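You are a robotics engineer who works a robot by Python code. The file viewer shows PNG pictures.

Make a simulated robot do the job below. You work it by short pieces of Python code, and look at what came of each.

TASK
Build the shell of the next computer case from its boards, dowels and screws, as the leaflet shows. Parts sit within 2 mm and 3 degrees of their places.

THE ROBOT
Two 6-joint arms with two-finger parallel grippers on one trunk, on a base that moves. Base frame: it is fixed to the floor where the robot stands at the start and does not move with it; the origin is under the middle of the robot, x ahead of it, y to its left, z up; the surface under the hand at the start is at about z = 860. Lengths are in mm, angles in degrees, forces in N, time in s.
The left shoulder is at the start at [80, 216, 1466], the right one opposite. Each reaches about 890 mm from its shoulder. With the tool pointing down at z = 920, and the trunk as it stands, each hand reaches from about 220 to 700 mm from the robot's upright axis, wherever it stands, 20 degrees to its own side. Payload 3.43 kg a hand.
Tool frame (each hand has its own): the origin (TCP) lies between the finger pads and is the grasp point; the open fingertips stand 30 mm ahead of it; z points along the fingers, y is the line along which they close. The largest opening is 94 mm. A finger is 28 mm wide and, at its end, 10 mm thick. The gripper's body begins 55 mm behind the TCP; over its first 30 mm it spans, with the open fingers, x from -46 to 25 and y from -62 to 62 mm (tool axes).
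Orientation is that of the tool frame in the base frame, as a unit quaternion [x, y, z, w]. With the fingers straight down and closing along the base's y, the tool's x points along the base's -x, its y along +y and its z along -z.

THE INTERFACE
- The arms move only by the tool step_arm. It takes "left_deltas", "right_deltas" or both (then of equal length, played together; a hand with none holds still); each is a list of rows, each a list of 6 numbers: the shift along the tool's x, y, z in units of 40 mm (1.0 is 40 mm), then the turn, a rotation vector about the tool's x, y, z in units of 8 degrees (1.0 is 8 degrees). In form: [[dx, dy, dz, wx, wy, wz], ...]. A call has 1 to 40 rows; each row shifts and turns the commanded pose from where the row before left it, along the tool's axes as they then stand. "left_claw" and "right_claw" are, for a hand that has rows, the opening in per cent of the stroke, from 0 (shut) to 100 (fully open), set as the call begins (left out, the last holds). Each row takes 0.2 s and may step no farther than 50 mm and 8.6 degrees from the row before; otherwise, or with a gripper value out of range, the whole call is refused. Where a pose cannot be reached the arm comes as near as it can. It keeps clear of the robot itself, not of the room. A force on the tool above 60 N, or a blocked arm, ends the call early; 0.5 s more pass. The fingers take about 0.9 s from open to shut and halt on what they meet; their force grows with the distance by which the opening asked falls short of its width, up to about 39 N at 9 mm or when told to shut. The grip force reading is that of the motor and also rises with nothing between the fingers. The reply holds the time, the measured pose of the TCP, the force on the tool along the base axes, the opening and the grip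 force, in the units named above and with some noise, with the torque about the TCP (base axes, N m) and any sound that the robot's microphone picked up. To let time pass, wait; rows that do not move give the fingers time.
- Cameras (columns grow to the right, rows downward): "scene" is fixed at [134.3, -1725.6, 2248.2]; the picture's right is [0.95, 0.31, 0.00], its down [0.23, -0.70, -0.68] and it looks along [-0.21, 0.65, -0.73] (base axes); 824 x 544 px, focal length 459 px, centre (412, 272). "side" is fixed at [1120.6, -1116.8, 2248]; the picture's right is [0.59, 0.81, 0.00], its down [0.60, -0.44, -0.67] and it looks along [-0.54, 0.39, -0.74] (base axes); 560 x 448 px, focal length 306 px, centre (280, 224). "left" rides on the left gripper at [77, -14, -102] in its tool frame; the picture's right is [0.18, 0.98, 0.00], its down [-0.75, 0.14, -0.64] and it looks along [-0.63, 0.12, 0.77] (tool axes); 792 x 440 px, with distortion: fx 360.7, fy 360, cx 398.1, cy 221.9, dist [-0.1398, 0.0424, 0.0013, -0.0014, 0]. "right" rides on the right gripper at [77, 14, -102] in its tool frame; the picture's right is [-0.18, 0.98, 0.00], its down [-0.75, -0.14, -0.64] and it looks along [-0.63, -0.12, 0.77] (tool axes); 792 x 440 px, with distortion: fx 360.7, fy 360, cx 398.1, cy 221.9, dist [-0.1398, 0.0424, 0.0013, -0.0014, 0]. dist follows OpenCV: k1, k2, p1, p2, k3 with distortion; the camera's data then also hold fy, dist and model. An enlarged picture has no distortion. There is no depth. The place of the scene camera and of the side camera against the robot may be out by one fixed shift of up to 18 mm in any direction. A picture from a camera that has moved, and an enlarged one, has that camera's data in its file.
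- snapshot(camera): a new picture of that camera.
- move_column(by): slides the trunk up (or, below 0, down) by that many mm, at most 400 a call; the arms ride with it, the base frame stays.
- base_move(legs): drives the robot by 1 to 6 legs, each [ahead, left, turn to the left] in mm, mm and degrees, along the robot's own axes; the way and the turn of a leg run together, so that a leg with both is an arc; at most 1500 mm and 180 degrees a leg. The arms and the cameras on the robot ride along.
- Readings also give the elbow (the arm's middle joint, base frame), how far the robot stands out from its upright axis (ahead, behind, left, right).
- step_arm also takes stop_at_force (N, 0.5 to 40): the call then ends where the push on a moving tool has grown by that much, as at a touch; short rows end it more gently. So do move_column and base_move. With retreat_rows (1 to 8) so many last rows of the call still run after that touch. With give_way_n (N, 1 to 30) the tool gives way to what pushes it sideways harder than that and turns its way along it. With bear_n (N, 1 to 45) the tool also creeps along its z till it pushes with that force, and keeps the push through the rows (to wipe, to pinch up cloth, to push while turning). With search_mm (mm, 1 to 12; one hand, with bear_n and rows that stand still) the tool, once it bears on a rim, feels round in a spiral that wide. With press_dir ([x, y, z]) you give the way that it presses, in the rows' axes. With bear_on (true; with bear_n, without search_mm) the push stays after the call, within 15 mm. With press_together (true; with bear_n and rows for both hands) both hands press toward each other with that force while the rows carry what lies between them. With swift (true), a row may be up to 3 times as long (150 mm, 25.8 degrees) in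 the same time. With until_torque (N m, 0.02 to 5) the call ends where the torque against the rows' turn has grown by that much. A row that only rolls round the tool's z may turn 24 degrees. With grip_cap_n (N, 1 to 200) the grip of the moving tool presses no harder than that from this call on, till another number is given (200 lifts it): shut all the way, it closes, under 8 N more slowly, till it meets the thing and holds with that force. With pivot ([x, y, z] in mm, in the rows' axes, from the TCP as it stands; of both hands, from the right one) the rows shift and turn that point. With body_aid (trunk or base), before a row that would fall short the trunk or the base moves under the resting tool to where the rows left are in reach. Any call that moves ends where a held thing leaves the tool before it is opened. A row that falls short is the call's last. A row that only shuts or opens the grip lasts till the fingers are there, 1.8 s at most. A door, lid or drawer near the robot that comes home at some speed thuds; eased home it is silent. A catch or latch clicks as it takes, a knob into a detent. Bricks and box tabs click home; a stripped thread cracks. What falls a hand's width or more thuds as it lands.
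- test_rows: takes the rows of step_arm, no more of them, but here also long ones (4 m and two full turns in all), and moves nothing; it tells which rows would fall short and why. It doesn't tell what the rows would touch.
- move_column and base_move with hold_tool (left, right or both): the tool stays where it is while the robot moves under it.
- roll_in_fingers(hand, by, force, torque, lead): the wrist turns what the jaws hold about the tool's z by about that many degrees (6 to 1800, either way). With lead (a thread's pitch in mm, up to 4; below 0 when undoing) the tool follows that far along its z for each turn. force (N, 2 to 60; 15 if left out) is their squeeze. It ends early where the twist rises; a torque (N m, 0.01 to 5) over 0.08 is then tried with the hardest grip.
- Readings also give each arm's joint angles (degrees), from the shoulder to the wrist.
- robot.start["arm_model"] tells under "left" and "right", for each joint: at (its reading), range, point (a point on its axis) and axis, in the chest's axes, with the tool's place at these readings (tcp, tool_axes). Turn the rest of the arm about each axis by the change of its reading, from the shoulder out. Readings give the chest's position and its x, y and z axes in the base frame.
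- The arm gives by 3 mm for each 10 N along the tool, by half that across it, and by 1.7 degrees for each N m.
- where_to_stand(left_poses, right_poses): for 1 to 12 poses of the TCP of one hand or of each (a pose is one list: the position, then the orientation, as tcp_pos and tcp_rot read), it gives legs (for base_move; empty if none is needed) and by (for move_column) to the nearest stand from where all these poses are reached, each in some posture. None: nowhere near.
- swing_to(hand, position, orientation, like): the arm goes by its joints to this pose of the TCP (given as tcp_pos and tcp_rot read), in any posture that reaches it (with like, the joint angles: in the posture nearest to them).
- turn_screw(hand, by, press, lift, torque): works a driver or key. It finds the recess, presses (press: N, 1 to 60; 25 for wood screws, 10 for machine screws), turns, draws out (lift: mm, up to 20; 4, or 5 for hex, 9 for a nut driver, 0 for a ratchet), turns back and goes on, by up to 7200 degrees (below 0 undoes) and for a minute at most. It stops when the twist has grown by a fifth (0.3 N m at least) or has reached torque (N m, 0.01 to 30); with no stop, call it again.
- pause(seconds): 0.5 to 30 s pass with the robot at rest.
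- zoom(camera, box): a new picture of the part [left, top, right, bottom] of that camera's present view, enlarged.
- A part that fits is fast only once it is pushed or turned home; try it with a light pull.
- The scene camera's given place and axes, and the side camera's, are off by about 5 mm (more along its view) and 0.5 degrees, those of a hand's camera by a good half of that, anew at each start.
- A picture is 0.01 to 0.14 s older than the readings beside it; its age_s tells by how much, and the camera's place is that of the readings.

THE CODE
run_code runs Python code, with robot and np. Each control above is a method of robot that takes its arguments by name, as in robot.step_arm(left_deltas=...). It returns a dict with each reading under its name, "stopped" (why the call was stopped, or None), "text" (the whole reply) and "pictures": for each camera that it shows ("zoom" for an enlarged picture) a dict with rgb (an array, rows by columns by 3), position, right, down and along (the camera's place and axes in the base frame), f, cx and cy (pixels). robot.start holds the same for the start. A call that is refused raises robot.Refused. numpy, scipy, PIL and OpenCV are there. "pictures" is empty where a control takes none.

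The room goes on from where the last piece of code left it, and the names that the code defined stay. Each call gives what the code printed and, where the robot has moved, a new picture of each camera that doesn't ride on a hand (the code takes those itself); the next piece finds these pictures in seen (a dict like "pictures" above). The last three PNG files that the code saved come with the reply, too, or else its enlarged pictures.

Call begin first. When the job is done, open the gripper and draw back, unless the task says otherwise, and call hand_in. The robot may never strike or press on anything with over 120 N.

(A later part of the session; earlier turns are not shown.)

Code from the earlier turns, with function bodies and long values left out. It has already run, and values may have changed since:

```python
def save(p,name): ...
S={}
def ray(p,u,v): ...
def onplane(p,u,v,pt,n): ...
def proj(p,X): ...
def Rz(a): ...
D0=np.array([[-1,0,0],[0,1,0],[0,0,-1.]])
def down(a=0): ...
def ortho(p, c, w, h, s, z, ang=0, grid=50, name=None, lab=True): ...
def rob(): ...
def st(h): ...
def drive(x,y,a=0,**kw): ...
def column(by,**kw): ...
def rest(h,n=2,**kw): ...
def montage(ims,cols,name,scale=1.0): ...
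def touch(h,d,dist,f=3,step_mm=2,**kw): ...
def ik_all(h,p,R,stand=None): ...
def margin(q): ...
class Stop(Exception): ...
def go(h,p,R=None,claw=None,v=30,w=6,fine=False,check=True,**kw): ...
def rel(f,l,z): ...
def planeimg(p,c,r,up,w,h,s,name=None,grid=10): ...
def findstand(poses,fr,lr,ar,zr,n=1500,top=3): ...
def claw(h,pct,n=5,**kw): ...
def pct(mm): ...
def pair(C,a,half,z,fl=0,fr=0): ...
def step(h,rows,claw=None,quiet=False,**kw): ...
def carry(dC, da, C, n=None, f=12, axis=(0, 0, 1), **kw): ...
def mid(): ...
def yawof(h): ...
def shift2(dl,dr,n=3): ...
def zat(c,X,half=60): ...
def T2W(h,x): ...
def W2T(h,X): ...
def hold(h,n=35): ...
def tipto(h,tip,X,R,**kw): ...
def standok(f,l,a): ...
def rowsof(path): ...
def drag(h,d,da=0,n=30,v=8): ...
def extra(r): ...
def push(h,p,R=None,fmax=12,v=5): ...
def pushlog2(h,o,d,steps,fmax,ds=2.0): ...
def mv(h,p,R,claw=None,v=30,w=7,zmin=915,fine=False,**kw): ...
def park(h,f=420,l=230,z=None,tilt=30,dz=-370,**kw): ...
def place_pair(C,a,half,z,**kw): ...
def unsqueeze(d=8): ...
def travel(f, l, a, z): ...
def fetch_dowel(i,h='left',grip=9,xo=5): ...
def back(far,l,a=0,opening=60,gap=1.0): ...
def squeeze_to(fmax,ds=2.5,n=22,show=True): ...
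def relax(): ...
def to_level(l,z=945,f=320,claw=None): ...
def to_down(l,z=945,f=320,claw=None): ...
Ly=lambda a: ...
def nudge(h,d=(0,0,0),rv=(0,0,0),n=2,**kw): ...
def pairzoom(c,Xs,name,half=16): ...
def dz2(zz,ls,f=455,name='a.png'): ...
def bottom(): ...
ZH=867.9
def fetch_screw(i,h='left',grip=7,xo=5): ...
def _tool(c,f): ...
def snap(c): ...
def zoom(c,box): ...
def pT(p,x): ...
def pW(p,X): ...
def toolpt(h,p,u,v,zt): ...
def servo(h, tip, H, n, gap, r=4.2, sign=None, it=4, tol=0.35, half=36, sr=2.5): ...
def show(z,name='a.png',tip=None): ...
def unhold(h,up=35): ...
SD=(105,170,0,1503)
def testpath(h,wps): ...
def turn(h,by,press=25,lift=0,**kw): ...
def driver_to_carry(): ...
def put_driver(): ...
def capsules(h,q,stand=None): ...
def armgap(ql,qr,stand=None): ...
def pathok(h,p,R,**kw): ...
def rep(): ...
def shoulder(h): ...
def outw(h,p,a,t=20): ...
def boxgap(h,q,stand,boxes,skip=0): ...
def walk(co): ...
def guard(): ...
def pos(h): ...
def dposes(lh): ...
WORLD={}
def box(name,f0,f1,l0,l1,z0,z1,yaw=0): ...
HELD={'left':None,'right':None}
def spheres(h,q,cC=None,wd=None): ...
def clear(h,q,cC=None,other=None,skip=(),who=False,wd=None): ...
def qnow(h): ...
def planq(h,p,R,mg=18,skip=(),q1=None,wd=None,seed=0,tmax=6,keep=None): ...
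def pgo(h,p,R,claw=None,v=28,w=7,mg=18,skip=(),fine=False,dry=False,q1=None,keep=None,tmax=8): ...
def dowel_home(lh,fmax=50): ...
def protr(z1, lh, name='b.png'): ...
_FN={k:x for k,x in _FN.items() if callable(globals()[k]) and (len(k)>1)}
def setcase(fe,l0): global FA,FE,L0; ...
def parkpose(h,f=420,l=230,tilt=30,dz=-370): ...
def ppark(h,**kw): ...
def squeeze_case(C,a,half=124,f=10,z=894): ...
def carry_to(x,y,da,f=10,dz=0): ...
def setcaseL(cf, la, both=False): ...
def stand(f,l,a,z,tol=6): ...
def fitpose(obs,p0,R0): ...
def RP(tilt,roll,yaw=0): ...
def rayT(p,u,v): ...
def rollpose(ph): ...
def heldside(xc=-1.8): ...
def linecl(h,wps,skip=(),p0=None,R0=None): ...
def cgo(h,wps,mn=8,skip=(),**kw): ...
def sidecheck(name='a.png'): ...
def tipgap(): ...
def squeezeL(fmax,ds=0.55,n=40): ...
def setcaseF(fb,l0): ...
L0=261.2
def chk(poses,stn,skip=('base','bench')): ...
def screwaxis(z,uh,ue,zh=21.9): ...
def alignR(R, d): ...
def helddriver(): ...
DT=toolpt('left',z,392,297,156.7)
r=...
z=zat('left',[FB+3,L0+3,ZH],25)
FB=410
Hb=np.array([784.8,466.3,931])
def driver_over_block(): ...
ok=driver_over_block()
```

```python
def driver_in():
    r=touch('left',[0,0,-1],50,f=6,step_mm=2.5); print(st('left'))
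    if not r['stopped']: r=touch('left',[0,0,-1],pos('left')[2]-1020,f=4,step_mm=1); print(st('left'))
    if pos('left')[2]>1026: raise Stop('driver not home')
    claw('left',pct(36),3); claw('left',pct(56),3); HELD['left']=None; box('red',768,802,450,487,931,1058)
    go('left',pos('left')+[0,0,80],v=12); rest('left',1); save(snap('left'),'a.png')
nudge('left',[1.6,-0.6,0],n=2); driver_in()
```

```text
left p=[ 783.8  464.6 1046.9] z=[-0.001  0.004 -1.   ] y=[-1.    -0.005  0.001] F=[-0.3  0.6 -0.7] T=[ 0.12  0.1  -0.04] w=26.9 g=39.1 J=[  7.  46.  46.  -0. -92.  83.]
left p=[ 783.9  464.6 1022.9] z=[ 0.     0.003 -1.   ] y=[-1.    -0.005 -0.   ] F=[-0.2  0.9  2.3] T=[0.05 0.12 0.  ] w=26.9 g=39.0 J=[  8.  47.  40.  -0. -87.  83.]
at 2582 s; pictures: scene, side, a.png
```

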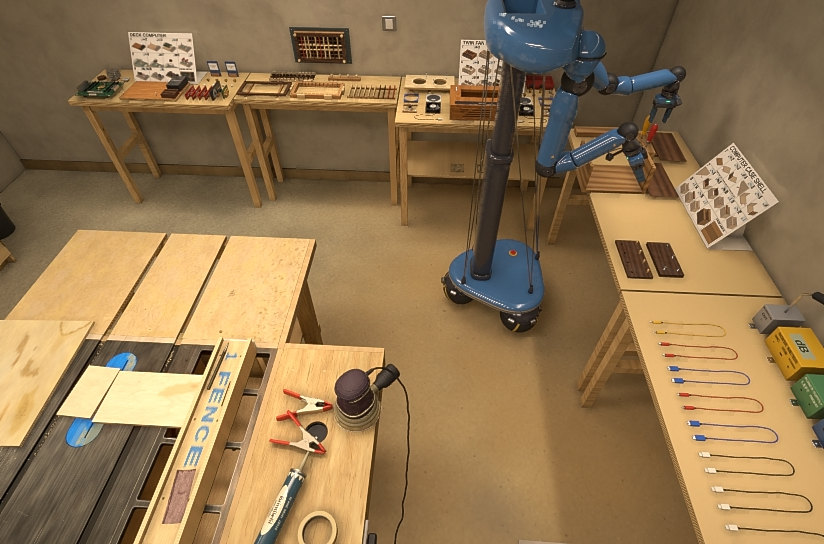

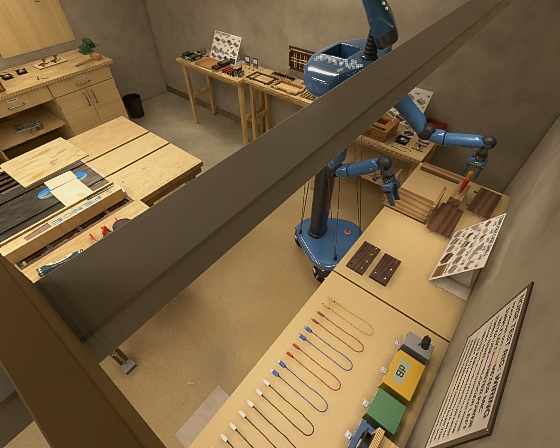

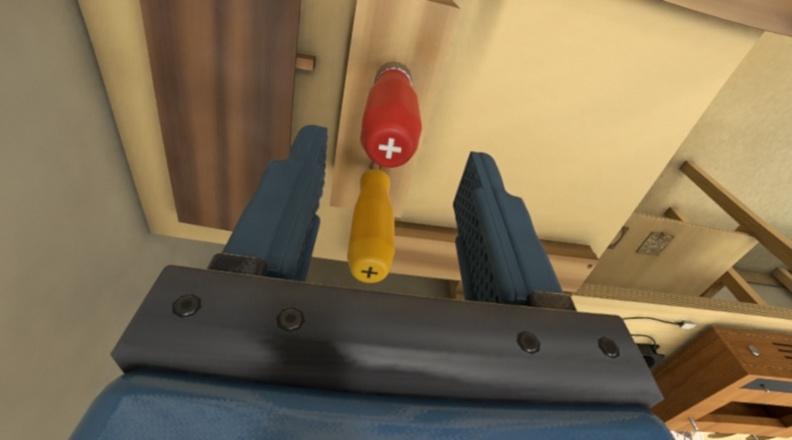

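```python
pl0=snap('left')
pgo('left',[770,640,1110],Rz(0)@Ly(-15)@D0,claw=0); rest('left',1); pl=snap('left')
montage([ortho(pl,[880,570],400,360,2,880.3),ortho(pl0,[880,570],400,360,2,880.3)],2,'a.png')
pgo('right',[640,-40,1075],Ly(-48)@D0,claw=pct(94)); rest('right',1); pr=snap('right'); save(pr,'b.png')
```

```text
left via4 16 rows, tcp box [ 770.  464. 1103.] [ 796.  642. 1135.]
at 2588 s; pictures: scene, side, a.png, b.png
```

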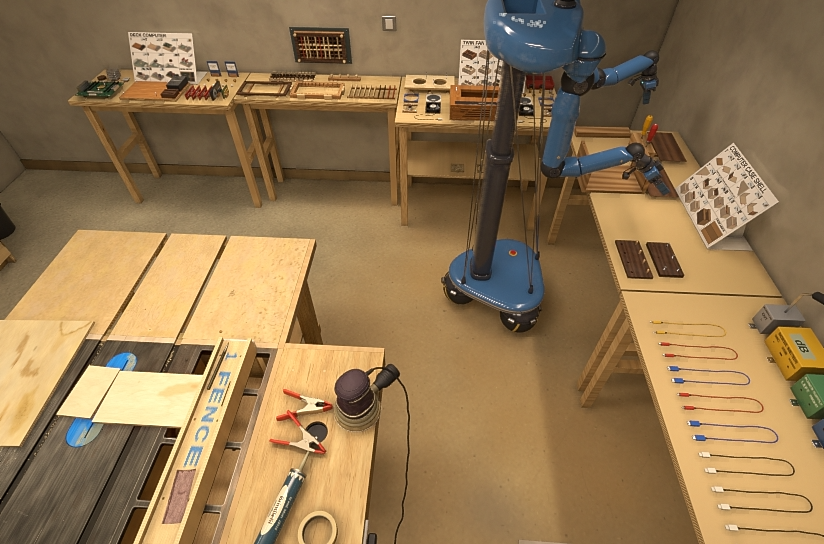

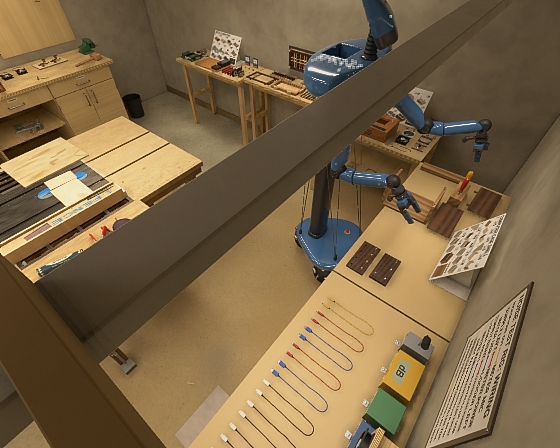

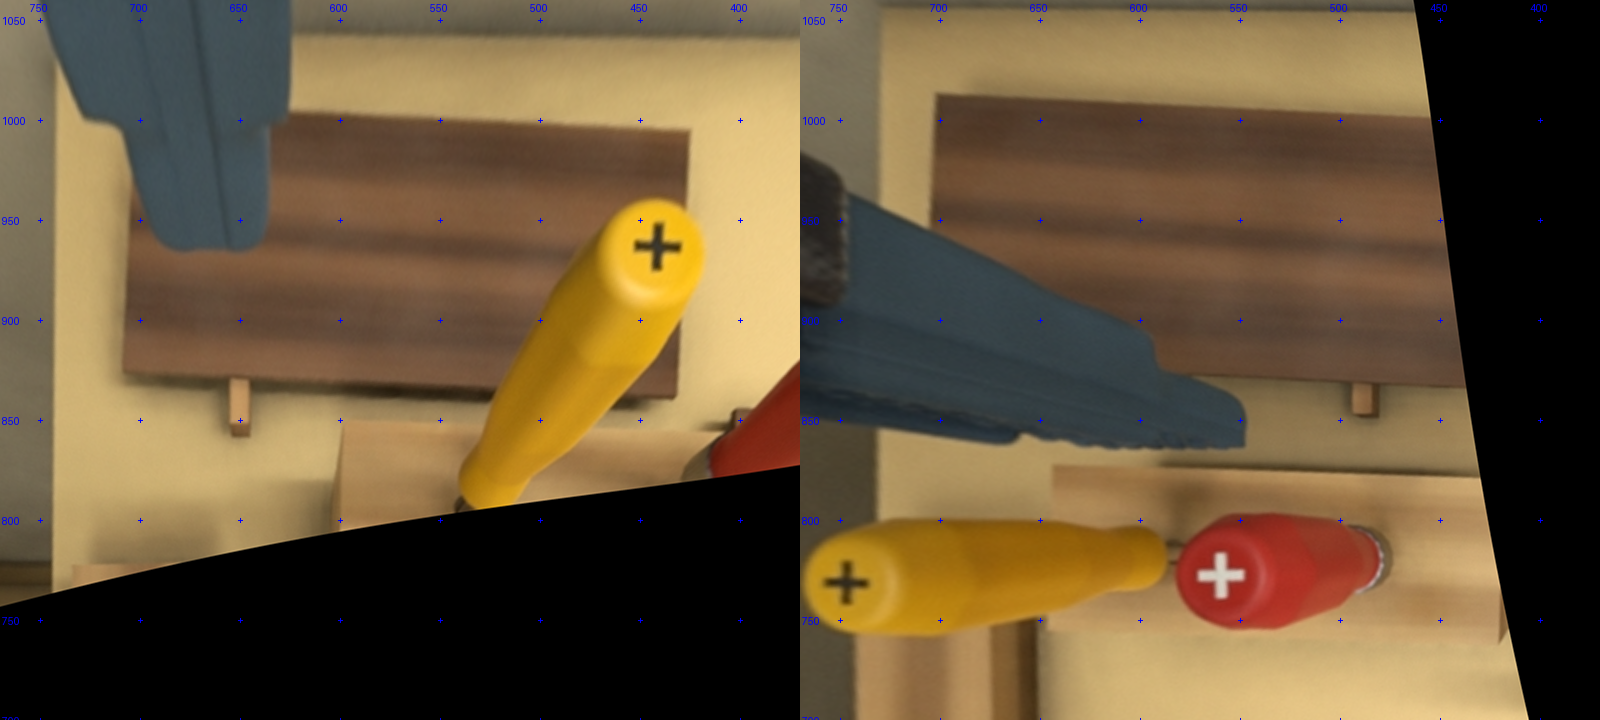

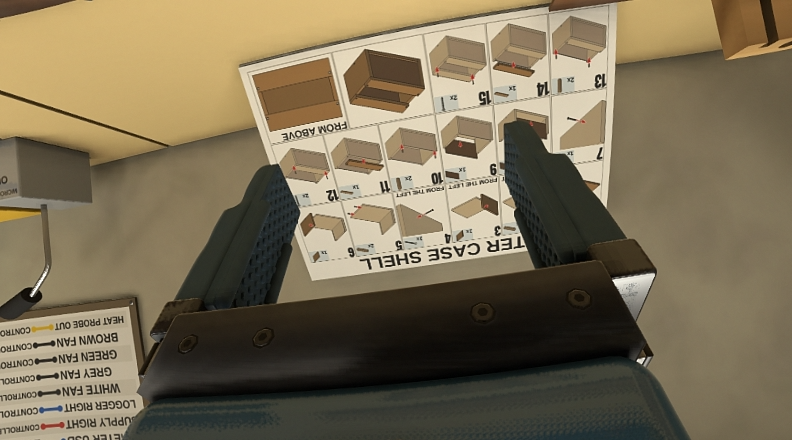

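```python
go('right',[660,-20,1130],Ly(-68)@D0,claw=pct(94),v=15); rest('right',1); pr=snap('right')
# leaflet plane
n_l=np.array([-np.cos(np.radians(30)),0,np.sin(np.radians(30))]); up_l=np.array([np.sin(np.radians(30)),0,np.cos(np.radians(30))]); o_l=np.array([869,-20,860.3])
I=planeimg(pr,o_l+up_l*150,[0,-1,0],up_l,460,320,2,grid=0); I.save('c.png')
def leafzoom(lc,h0,w,h,s):
    c=o_l+up_l*h0; c[1]=lc; P4=[c+np.array([0,a*w/2,0])+up_l*b*h/2 for a in(-1,1) for b in(-1,1)]; uv=proj(pr,np.array(P4)); lo=np.maximum(uv.min(0),0); hi=np.minimum(uv.max(0),[792,440])
    z=zoom('right',[lo[0],lo[1],hi[0],hi[1]]); return planeimg(z,c,[0,-1,0],up_l,w,h,s,grid=0)
leafzoom(75,105,210,210,5).save('a.png'); leafzoom(-125,105,210,210,5).save('b.png')
```

```text
at 2590 s; pictures: scene, side, c.png, a.png, b.png
```

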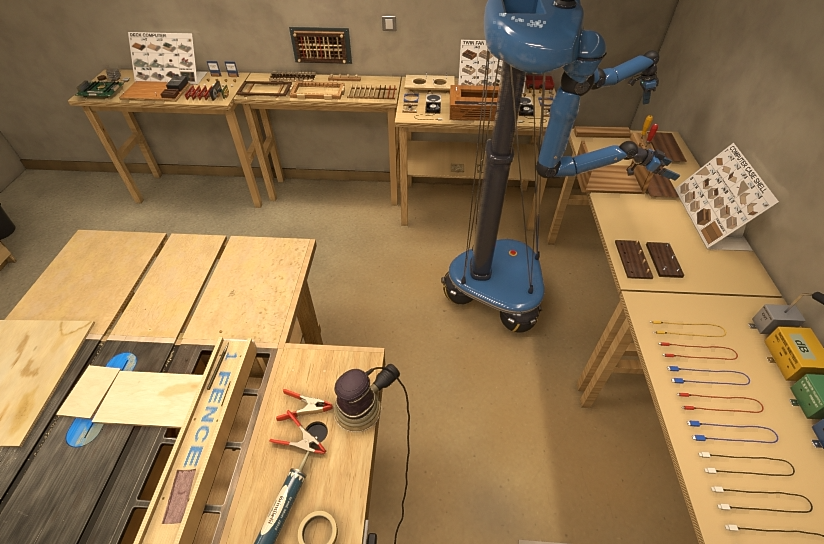

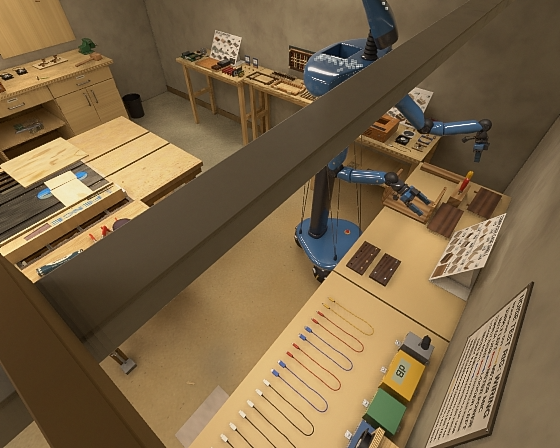

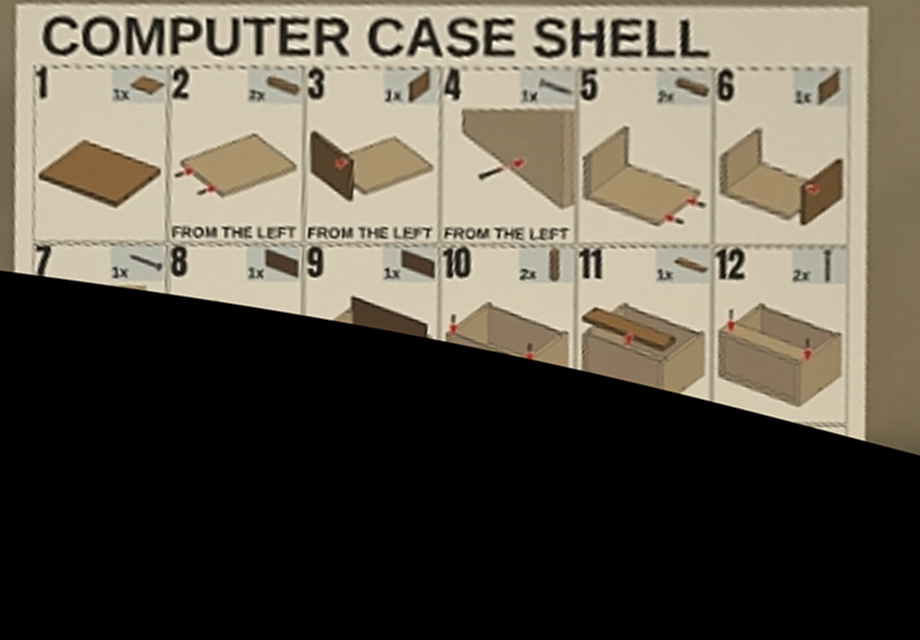

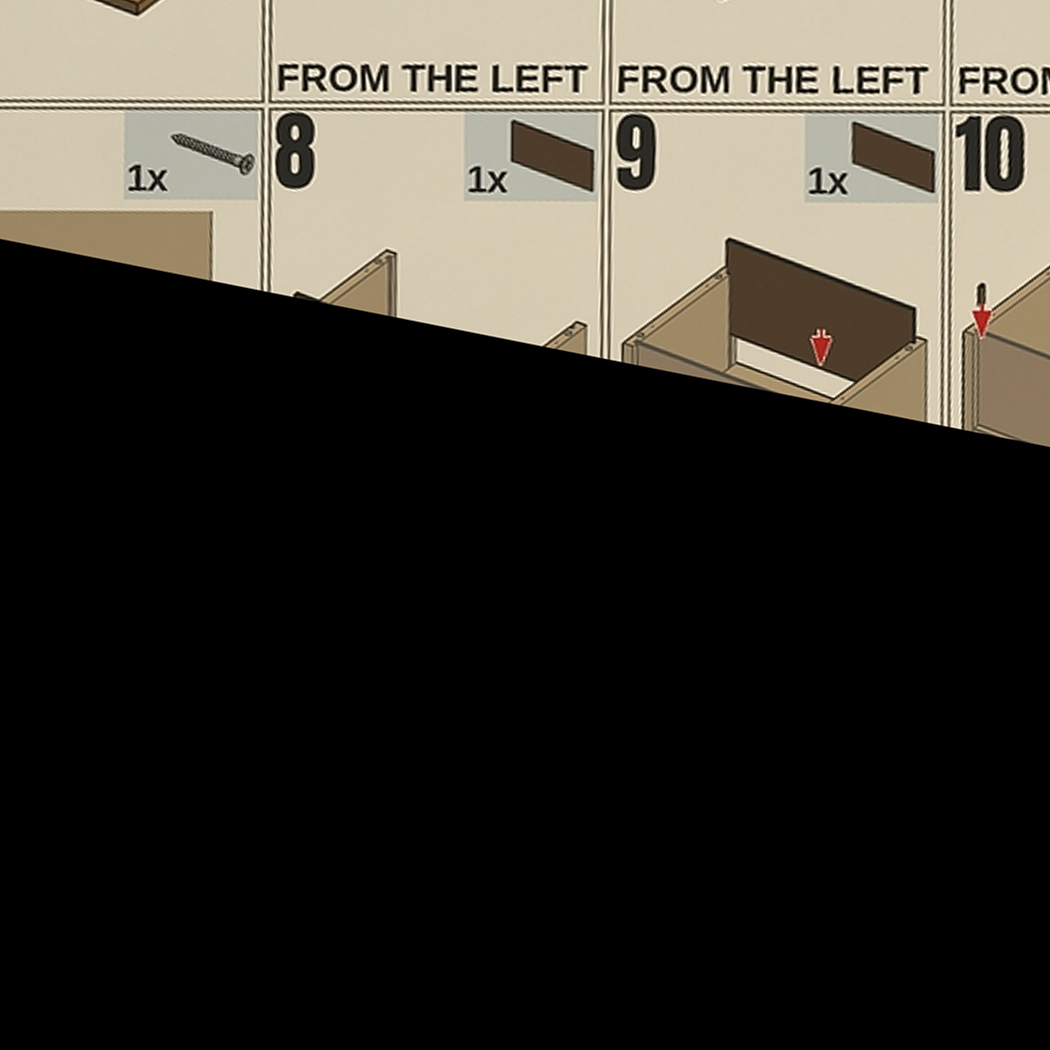

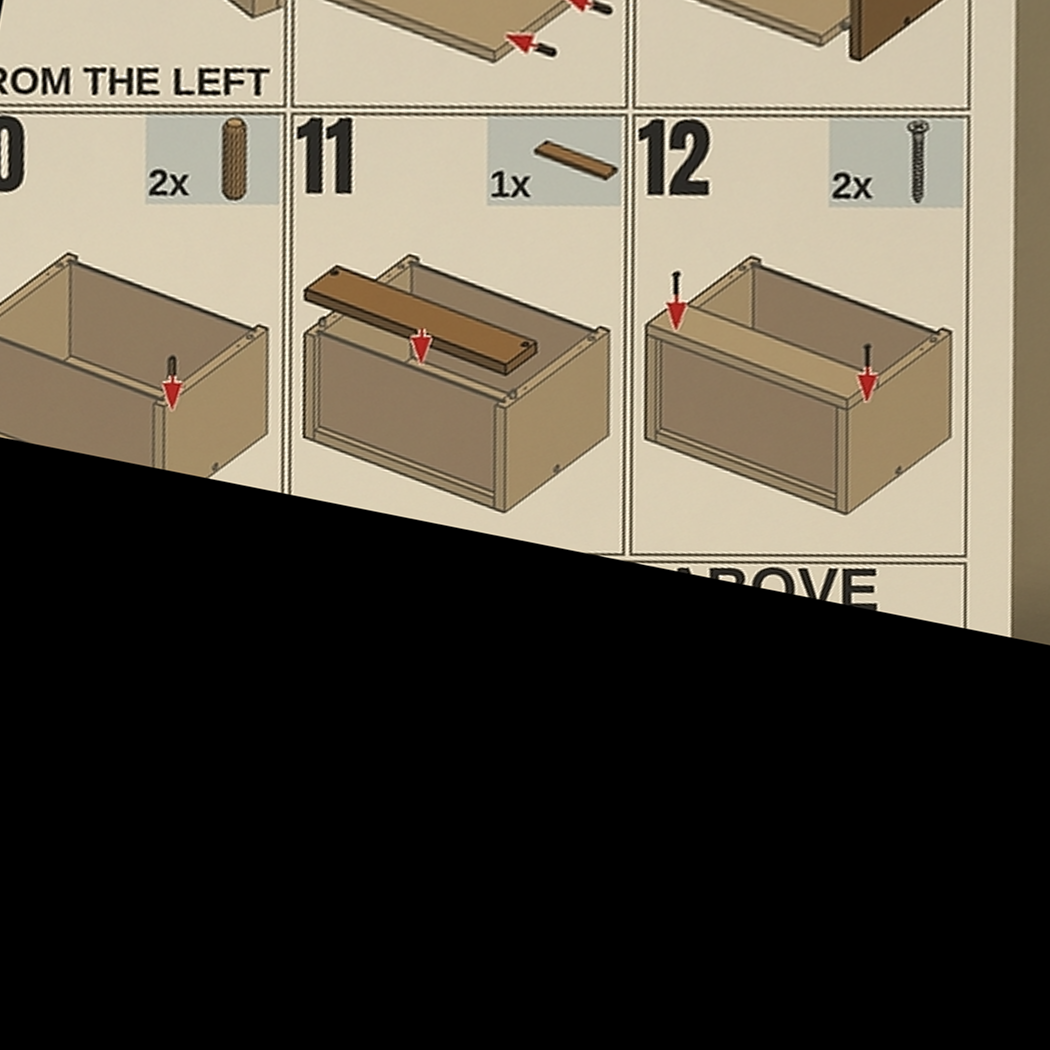

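```python
box('leaflet_lo',862,1050,-228,207,860,920); box('leaflet_mid',895,1050,-228,207,920,980); box('leaflet_hi',930,1050,-228,207,980,1060); box('leaflet_top',975,1050,-228,207,1060,1165)
poses=pair([560,264],0,138,940,0,180)+pair([560,264],0,124,894,0,180)+pair([528,200],45,124,894,0,180)+pair([540,120],90,124,894,0,180)+pair([562,0],90,124,894,0,180)+pair([562,0],90,136,945,0,180)
sT=findstand(poses,(50,230),(-260,100),(10,60),(1450,1503),n=300,top=2)
ppark('left',claw=pct(60)); ppark('right',claw=pct(60))
```

```text
7.7 [ 141. -105.   18. 1478.] [[16, 23, 71, 0, -94, -124], [-38, 23, 71, 0, -94, -34], [15, 23, 63, 0, -86, -123], [-39, 27, 57, 0, -83, -33], [11, -3, 97, 0, -94, -74], [-32, 29, 52, 0, -82, -85], [-19, -14, 107, 0, -93, 1], [-29, 41, 32, 0, -73, -133], [-41, -7, 100, 0, -94, 23], [-17, 24, 61, 0, -85, -145], [-42, -8, 111, 0, -103, 24], [-16, 25, 69, 0, -94, -145]]
7.4 [ 150. -128.   24. 1491.] [[12, 28, 61, 0, -89, -125], [-36, 22, 70, 0, -92, -31], [11, 28, 52, 0, -80, -124], [-36, 26, 55, 0, -82, -30], [8, 0, 91, 0, -91, -76], [-29, 28, 53, 0, -80, -82], [-20, -12, 103, 0, -91, -4], [-26, 38, 34, 0, -72, -131], [-42, -6, 97, 0, -92, 19], [-14, 21, 63, 0, -84, -142], [-43, -8, 108, 0, -101, 19], [-13, 22, 72, 0, -93, -143]]
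at 2596 s; pictures: scene, side
```

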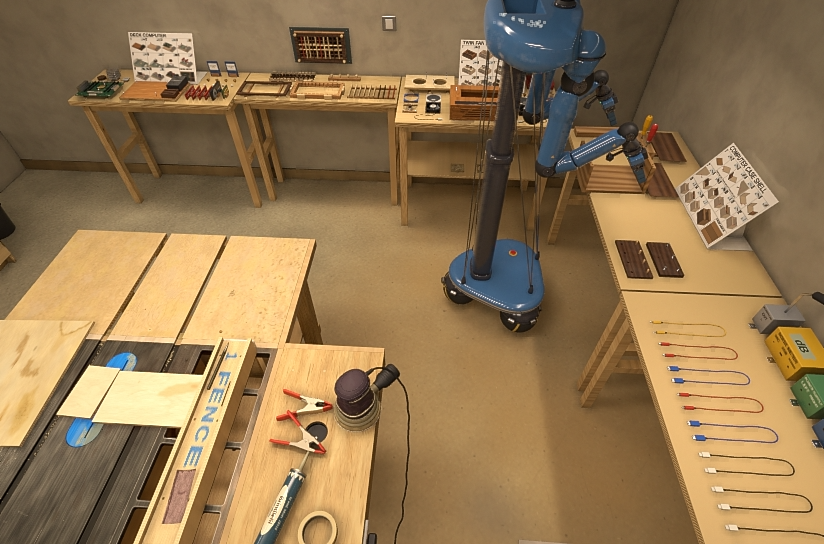

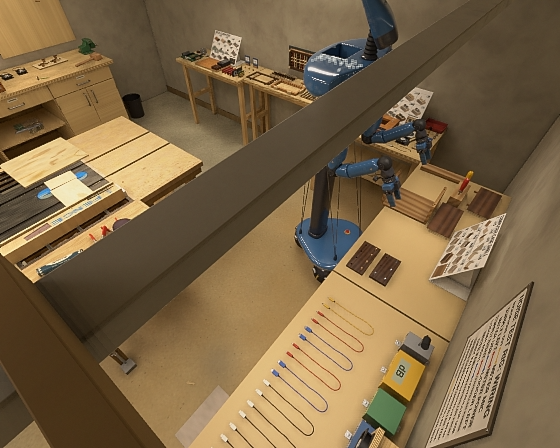

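```python
travel(145,-110,21,1482)
C=np.array([560,264.])
for h,p_,R in pair(C,0,141,945,0,180): pgo(h,p_,R,claw=pct(60),v=22)
pl,pr=snap('left'),snap('right')
montage([ortho(pl,[570,330],300,420,2.0,875.5),ortho(pr,[570,190],300,420,2.0,875.5)],2,'a.png')
```

```text
drive None  [ 79.2 167.8   0.2]
drive None  [  80.3 -108.6   20.9]
drive None  [ 143.6 -110.7   21.1]
col None  1482.2
at 2612 s; pictures: scene, side, a.png
```

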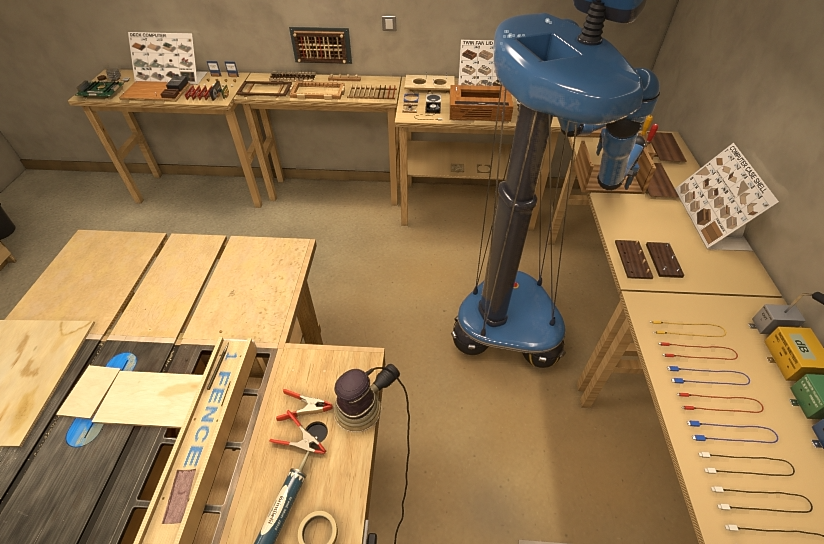

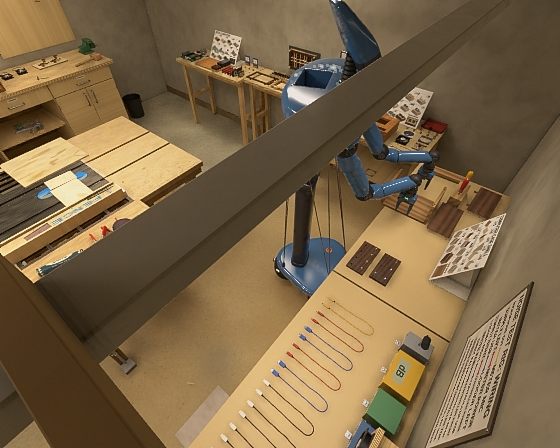

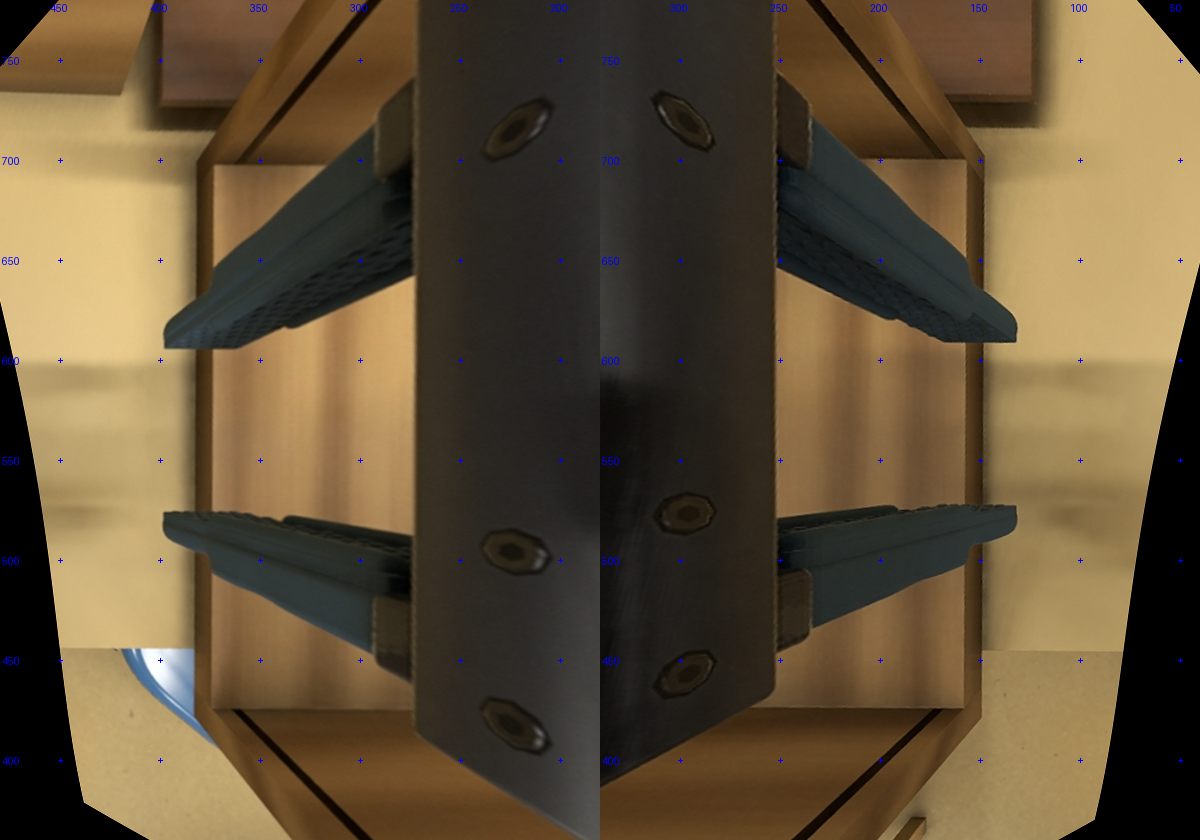

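```python
def carry_s(x,y,da,f=14,vs=7):
    m=mid(); d=np.array([x-m[0],y-m[1],0]); n=int(max(2,np.ceil(np.linalg.norm(d)/vs),np.ceil(abs(da)/2.5)))
    r=carry(d,da,m,n=min(n,40),f=f); rep()
    if r['stopped'] or 'out of reach' in r['text']: raise Stop(str(r['stopped']))
    if np.linalg.norm(pos('left')-pos('right'))<240: raise Stop('lost the case')
squeeze_case([562.5,265.8],-0.25,f=14)
carry_s(526,255,2); carry_s(524,200,43); carry_s(540,120,0-yawof('left')); carry_s(562,0,0-yawof('left'))
unsqueeze(8)
shift2(np.array([-5,0,50.]),np.array([3,0,50.]),n=4)
pl,pr=snap('left'),snap('right')
montage([ortho(pl,[520,0],420,300,2,875.5),ortho(pr,[620,0],420,300,2,875.5)],2,'a.png')
```

```text
[562.1 265.6 894.4] -90.1 89.9 [ 2.1 13.4 -3.2] [ -0.  -15.2   6.7]
[527.  255.1 894.3] -88.2 91.8 [-0.2 14.1 -1.7] [  2.6 -14.8   3.4]
[526.7 201.5 894.4] -45.3 134.7 [-8.9 12.3 -2.2] [ 10.1 -10.6  -5.2]
[541.2 124.6 897. ] -0.4 179.8 [-15.    3.4  -0.3] [13.1 -1.9 -3.1]
[562.4   0.2 896.8] 0.3 -179.8 [-14.6  -0.3  -1.8] [13.3  2.4 -2.2]
[-0.1 -0.3  0.3] [-0.2  0.9 -0.4]
at 2643 s; pictures: scene, side, a.png
```

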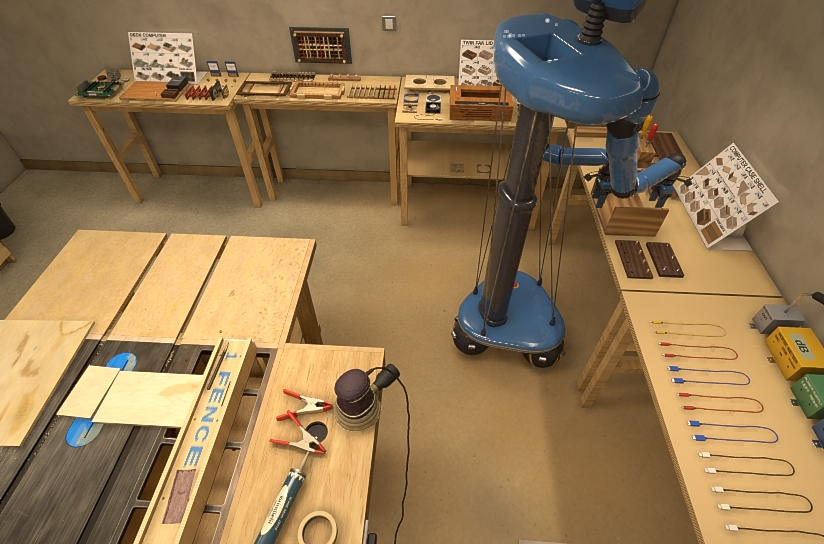

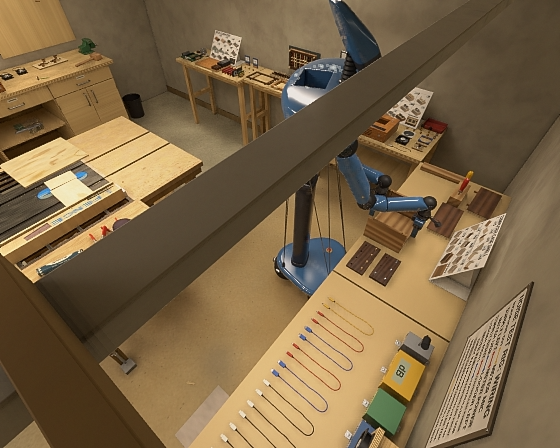

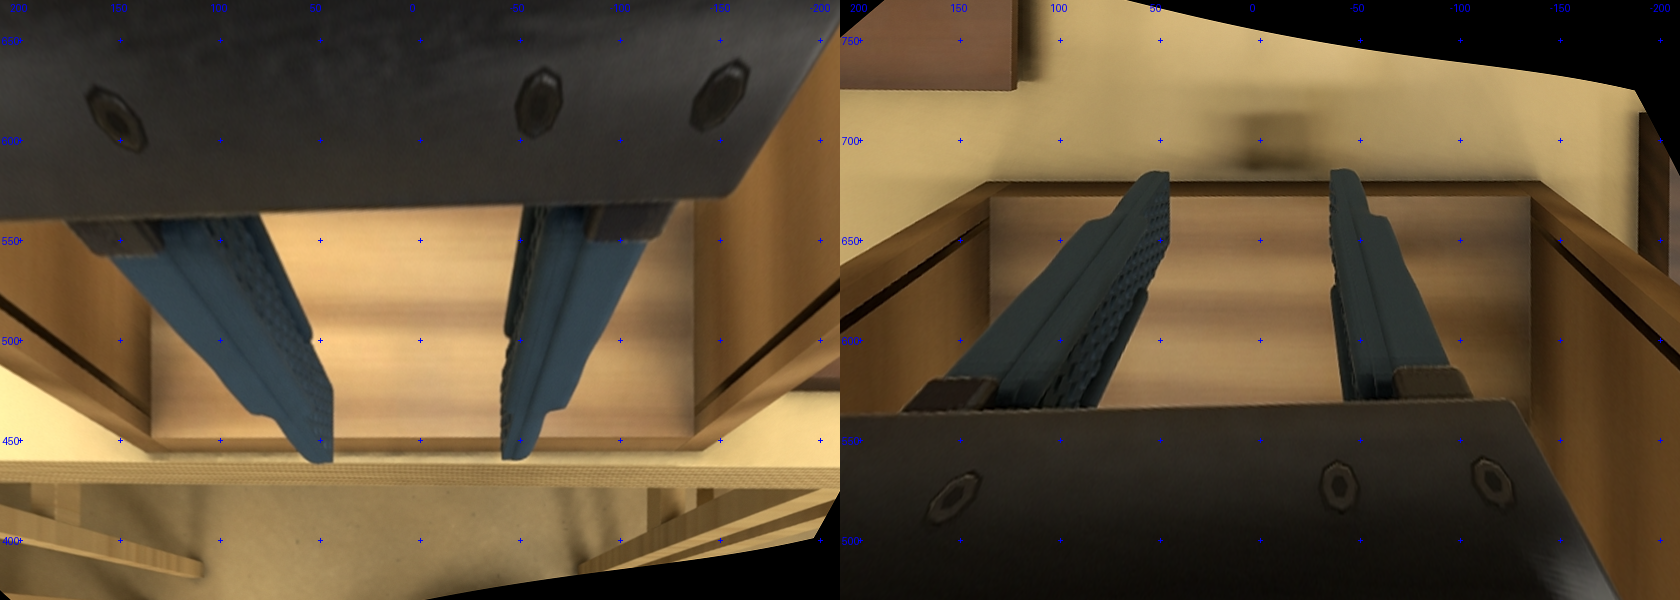

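```python
CF,CL,CA=562.0,-0.5,0.15
def setcaseW(top=1010.5):
    box('base',CF-111,CF+111,CL-151,CL+151,860,875.5); box('sideA',CF-111,CF+111,CL+134,CL+151,860,top); box('sideB',CF-111,CF+111,CL-151,CL-134,860,top)
setcaseW()
ppark('left'); ppark('right')
for roll in (90,-90):
    Pq=np.array([722,261,922.]); ps=[('left',Pq,RP(12.5,roll)),('left',Pq+[-40,0,0],RP(12.5,roll)),('left',Pq+[-60,0,130],RP(40,roll)),('left',Pq+[-80,0,200],RP(70,roll))]
    print('roll',roll); s_=findstand(ps,(0,200),(100,400),(-40,20),(1440,1503),n=250,top=1)
RE=Rz(90)@Ly(-40)@D0
for yw in (90,-90):
    ps=[('left',np.array([464.5,0,1165.]),down(yw)),('left',np.array([464.5,0,1022.]),down(yw)),('right',np.array([436,-190,1056.]),RE)]
    print('yaw',yw); s_=findstand(ps,(-260,200),(-500,400),(-40,40),(1440,1503),n=500,top=2)
```

```text
left via1 15 rows, tcp box [432.  -1. 952.] [ 503.  255. 1112.]
roll 90
12.1 [  88.  100.   17. 1486.] [[-26, 23, 34, 25, 22, -111], [-27, 13, 50, -144, -17, 58], [-26, 9, 97, -9, -56, -79], [-25, 25, 98, -3, -103, -83]]
roll -90
12.1 [  88.  100.   17. 1486.] [[-26, 23, 34, 25, 22, 69], [-27, 13, 50, -144, -17, -122], [-26, 9, 97, -9, -56, 101], [-25, 25, 98, -3, -103, 97]]
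yaw 90
6.7 [-173. -261.   18. 1489.] [[-15, 54, 54, 0, -108, 87], [-15, 56, 25, 0, -80, 87], [3, 22, 84, 39, -93, -69]]
7.3 [-185.  -56.    7. 1503.] [[-23, 52, 56, 0, -108, 106], [-23, 55, 24, 0, -79, 106], [14, 27, 72, 41, -101, -89]]
yaw -90
6.7 [-173. -261.   18. 1489.] [[-15, 54, 54, 0, -108, -93], [-15, 56, 25, 0, -80, -93], [3, 22, 84, 39, -93, -69]]
7.3 [-185.  -56.    7. 1503.] [[-23, 52, 56, 0, -108, -74], [-23, 55, 24, 0, -79, -74], [14, 27, 72, 41, -101, -89]]
at 2652 s; pictures: scene, side
```

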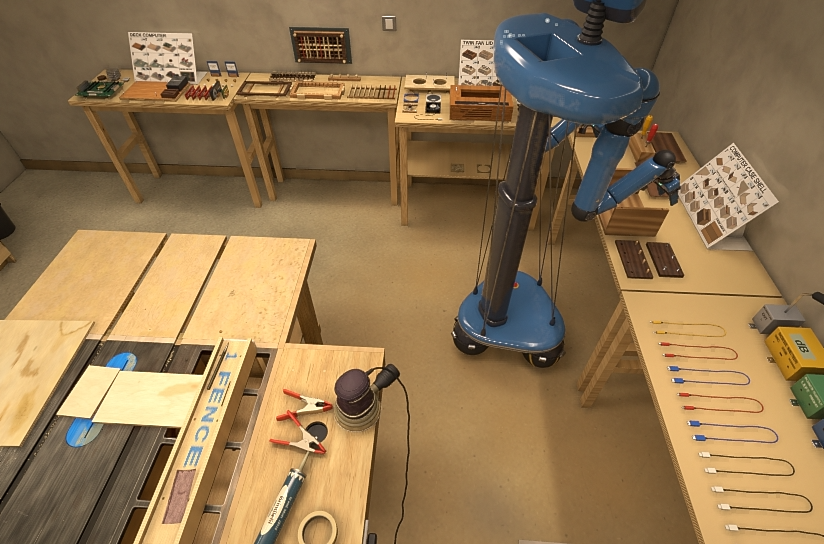

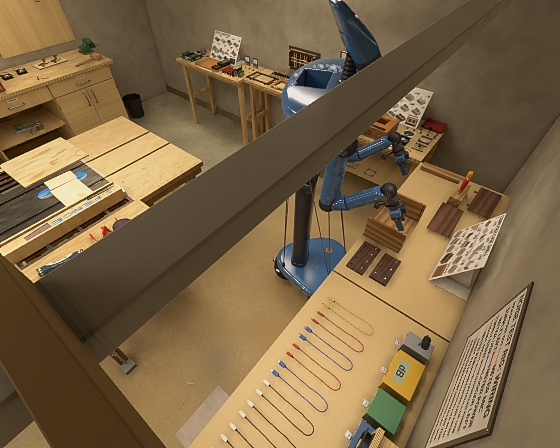

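```python
def branch(h,ps,stn,sgn=-1):
    out=[]
    for p_,R in ps:
        qs=[q for q in ik_all(h,np.array(p_,float),R,stn) if q[4]*sgn>0 and abs(q[0])<107]
        out.append(None if not qs else max(qs,key=margin).round().astype(int).tolist())
    return out
for stn in [(80,270,0,1480),(100,330,0,1480),(130,330,-10,1470),(100,380,0,1450)]:
  for roll in (90,-90):
    ps=[(Pq+[-40,0,0],RP(12.5,roll)),(Pq,RP(12.5,roll)),(Pq+[-30,0,60],RP(20,roll)),(Pq+[-80,0,150],RP(50,roll)),(Pq+[-80,0,200],RP(70,roll))]
    print(stn,roll,branch('left',ps,stn))
```

```text
(80, 270, 0, 1480) 90 [[-35, 14, 50, -105, -35, 27], [-32, 22, 37, -115, -34, 37], [-33, 10, 73, -65, -35, -16], [-33, 12, 102, -21, -79, -60], [-29, 25, 99, -10, -106, -66]]
(80, 270, 0, 1480) -90 [[-35, 14, 50, -105, -35, -153], [-32, 22, 37, -115, -34, -143], [-33, 10, 73, -65, -35, 164], [-33, 12, 102, -21, -79, 120], [-29, 25, 99, -10, -106, 114]]
(100, 330, 0, 1480) 90 [[-43, 19, 42, -103, -43, 29], [-40, 30, 24, -113, -43, 41], [-42, 13, 68, -70, -42, -10], [-41, 15, 98, -25, -81, -53], [-36, 27, 96, -12, -106, -59]]
(100, 330, 0, 1480) -90 [[-43, 19, 42, -103, -43, -151], [-40, 30, 24, -113, -43, -139], [-42, 13, 68, -70, -42, 170], [-41, 15, 98, -25, -81, 127], [-36, 27, 96, -12, -106, 121]]
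(130, 330, -10, 1470) 90 [[-39, 6, 63, -92, -47, 17], [-34, 11, 56, -96, -43, 20], [-37, 3, 83, -66, -48, -13], [-35, 7, 111, -27, -87, -51], [-29, 19, 110, -14, -113, -58]]
(130, 330, -10, 1470) -90 [[-39, 6, 63, -92, -47, -163], [-34, 11, 56, -96, -43, -160], [-37, 3, 83, -66, -48, 167], [-35, 7, 111, -27, -87, 129], [-29, 19, 110, -14, -113, 122]]
(100, 380, 0, 1450) 90 [[-48, 24, 42, -96, -47, 22], [-44, 34, 22, -107, -45, 35], [-46, 19, 66, -68, -47, -11], [-45, 22, 94, -27, -85, -50], [-40, 34, 90, -13, -108, -55]]
(100, 380, 0, 1450) -90 [[-48, 24, 42, -96, -47, -158], [-44, 34, 22, -107, -45, -145], [-46, 19, 66, -68, -47, 169], [-45, 22, 94, -27, -85, 130], [-40, 34, 90, -13, -108, 125]]
at 2652 s; pictures: none, as the robot has not moved
```

```python
travel(110,310,-3,1482)
Rq=RP(12.5,90)
pgo('left',[670,261,945],Rq,claw=100,v=22); go('left',[672,261,929],Rq,v=6,fine=0.8); rest('left',1)
pl=snap('left'); save(pl,'a.png'); z=zoom('left',[120,0,480,200]); save(z,'b.png'); print(st('left'))
```

```text
drive None  [  83.2 -111.6   21. ]
drive None  [ 81.1 312.9  -3.8]
drive None  [114.4 314.7  -3.1]
left p=[671.7 260.4 927.1] z=[ 0.977 -0.    -0.214] y=[ 0.214 -0.003  0.977] F=[ 0.1 -0.   0.4] T=[ 0.03  0.   -0.04] w=93.7 g=0.0 J=[-42.  10.  57. -97. -44.  21.]
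at 2669 s; pictures: scene, side, a.png, b.png
```

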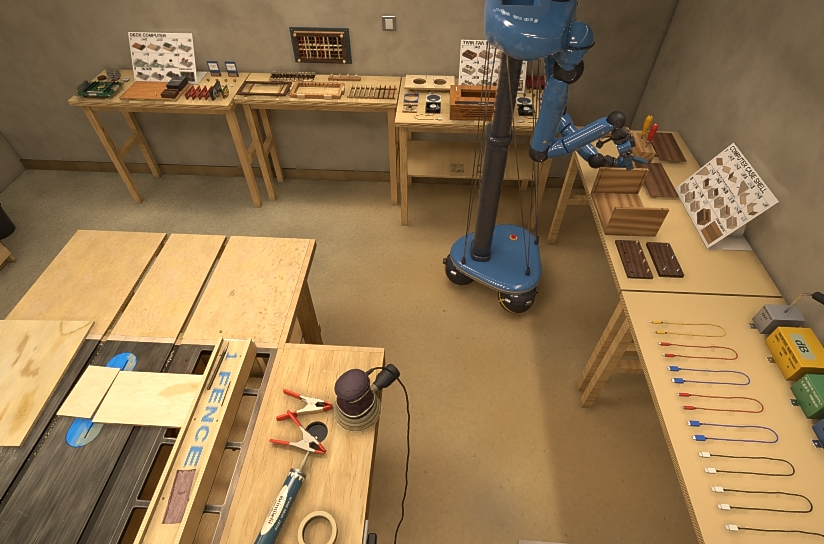

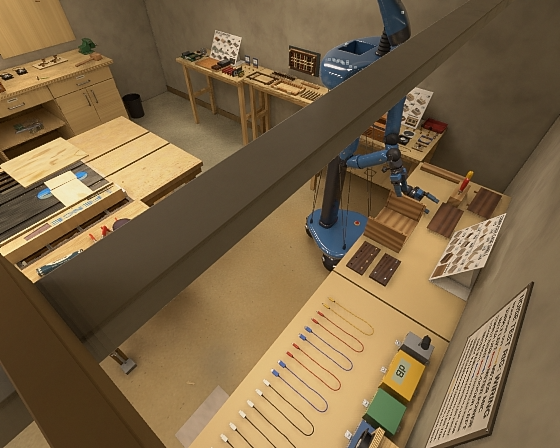

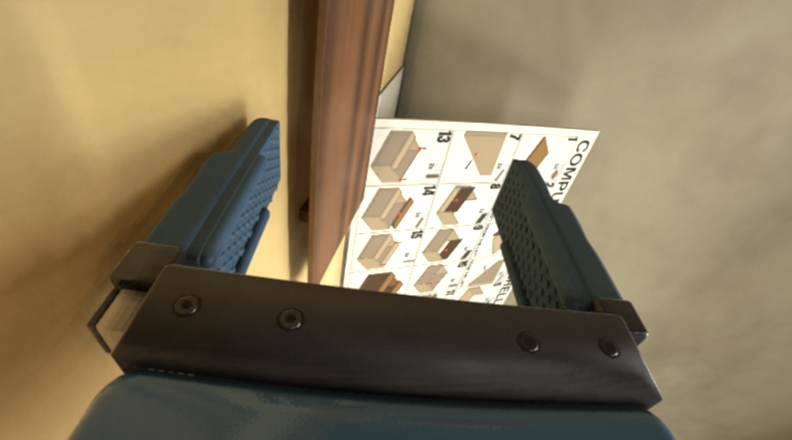

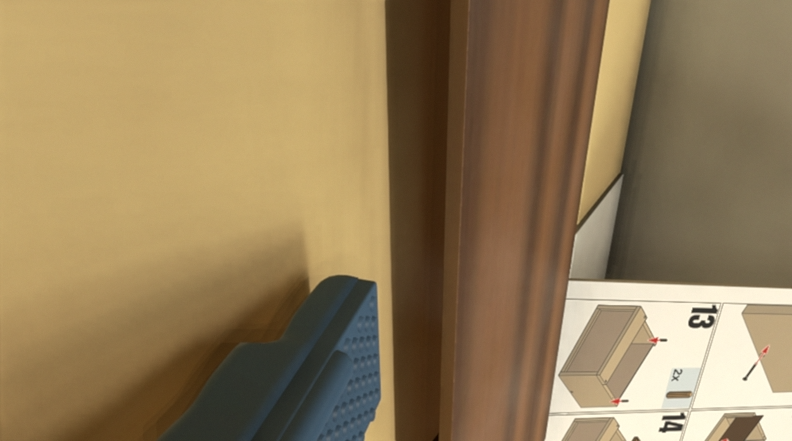

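```python
def raysl(z,u,v):
    o,d=ray(z,u,v); return o,d
for vv,(ul,uu,uf) in {20:(450.5,468,604.5),140:(447,464,588),400:(440.5,454.5,553)}.items():
    o,d1=raysl(z,uu,vv); _,d2=raysl(z,uf,vv); _,d0=raysl(z,ul,vv)
    k1=d1[0]/-d1[2]; k2=d2[0]/-d2[2]; hgt=134/(k2-k1)
    print(vv,'top z',round(o[2]-hgt,1),'front f',round(o[0]+k1*hgt,1),'| with f=723: top',onplane(z,uu,vv,[723,0,0],[1,0,0]).round(1),'under',onplane(z,ul,vv,[723,0,0],[1,0,0])[2].round(1))
print('finger tip inner',toolpt('left',z,376,282,30).round(1),pT(z,[14,-47,30]).round(1))
```

```text
20 top z 876.8 front f 730.3 | with f=723: top [723.  316.4 879.6] under 876.0
140 top z 877.1 front f 729.7 | with f=723: top [723.  294.6 879.7] under 875.9
400 top z 879.2 front f 724.3 | with f=723: top [723.  227.9 879.7] under 875.7
finger tip inner [ 12.3 -47.3  30. ] [691.6 275.3 875. ]
at 2669 s; pictures: none, as the robot has not moved
```

```python
go('left',[690,261,927],Rq,v=5)
r=touch('left',[0,0,-1],8,f=2,step_mm=0.4); rest('left',2); print(st('left')); z0=pos('left')[2]
nudge('left',[0,0,1.6],n=3); print(st('left'),T2W('left',[0,-47,30]).round(1))
dx=740.5-T2W('left',[0,-47,30])[0]
r=touch('left',[1,0,0],dx,f=3,step_mm=1.5); rest('left',2); print(st('left'),T2W('left',[0,-47,30]).round(1))
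z=zoom('left',[160,60,430,210]); save(z,'a.png')
```

```text
Traceback (most recent call last):
  File "code127", line 16, in pathok
    ok,m,q=_pathok0(h,p,R,**kw)
           ~~~~~~~~^^^^^^^^^^^^
  File "code24", line 8, in pathok
    p0=pos(h) if p0 is None else np.array(p0,float); R0=rot(h) if R0 is None else R0; q=curq(h) if q0 is None else q0
       ~~~^^^
  File "code148", line 13, in pos
    def pos(h): guard(); return _pos0(h)
                ~~~~~^^
  File "code148", line 11, in guard
    for k in _FN: assert callable(globals()[k]),'overwritten '+k
                         ~~~~~~~~^^^^^^^^^^^^^^
AssertionError: overwritten d1
at 2669 s; pictures: none, as the robot has not moved
```

```python
for k_ in ['d1','ba','res','bottom','drag','patch','test','walk','mp']: _FN.pop(k_,None)
go('left',[690,261,927],Rq,v=5)
r=touch('left',[0,0,-1],8,f=2,step_mm=0.4); rest('left',2); print(st('left')); z0=pos('left')[2]
nudge('left',[0,0,1.6],n=3); print(st('left'),T2W('left',[0,-47,30]).round(1))
dx=740.5-T2W('left',[0,-47,30])[0]
r=touch('left',[1,0,0],dx,f=3,step_mm=1.5); rest('left',2); print(st('left'),T2W('left',[0,-47,30]).round(1))
z=zoom('left',[160,60,430,210]); save(z,'a.png')
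```

```text
>> stopped in row 17 (left hand): touch
left p=[688.7 260.8 922.1] z=[ 0.977 -0.    -0.214] y=[ 0.214 -0.003  0.977] F=[-0.1  0.3  1.8] T=[-0.01 -0.06  0.01] w=93.1 g=0.0 J=[ -40.   13.   51. -101.  -42.   25.]
left p=[689.8 260.8 923.9] z=[ 0.977 -0.    -0.214] y=[ 0.214 -0.003  0.977] F=[-0.3  0.5  0.6] T=[-0.03  0.02  0.02] w=93.5 g=0.1 J=[ -40.   13.   52. -100.  -42.   24.] [709.  260.9 871.6]
  >> stopped in row 11 (left hand): touch
left p=[704.4 259.8 922.1] z=[ 0.977 -0.    -0.214] y=[ 0.214 -0.003  0.977] F=[ 0.4 -0.1  0.2] T=[-0.   -0.01 -0.01] w=93.5 g=0.1 J=[ -38.   16.   48. -102.  -41.   27.] [723.6 259.9 869.8]
at 2679 s; pictures: scene, side, a.png
```

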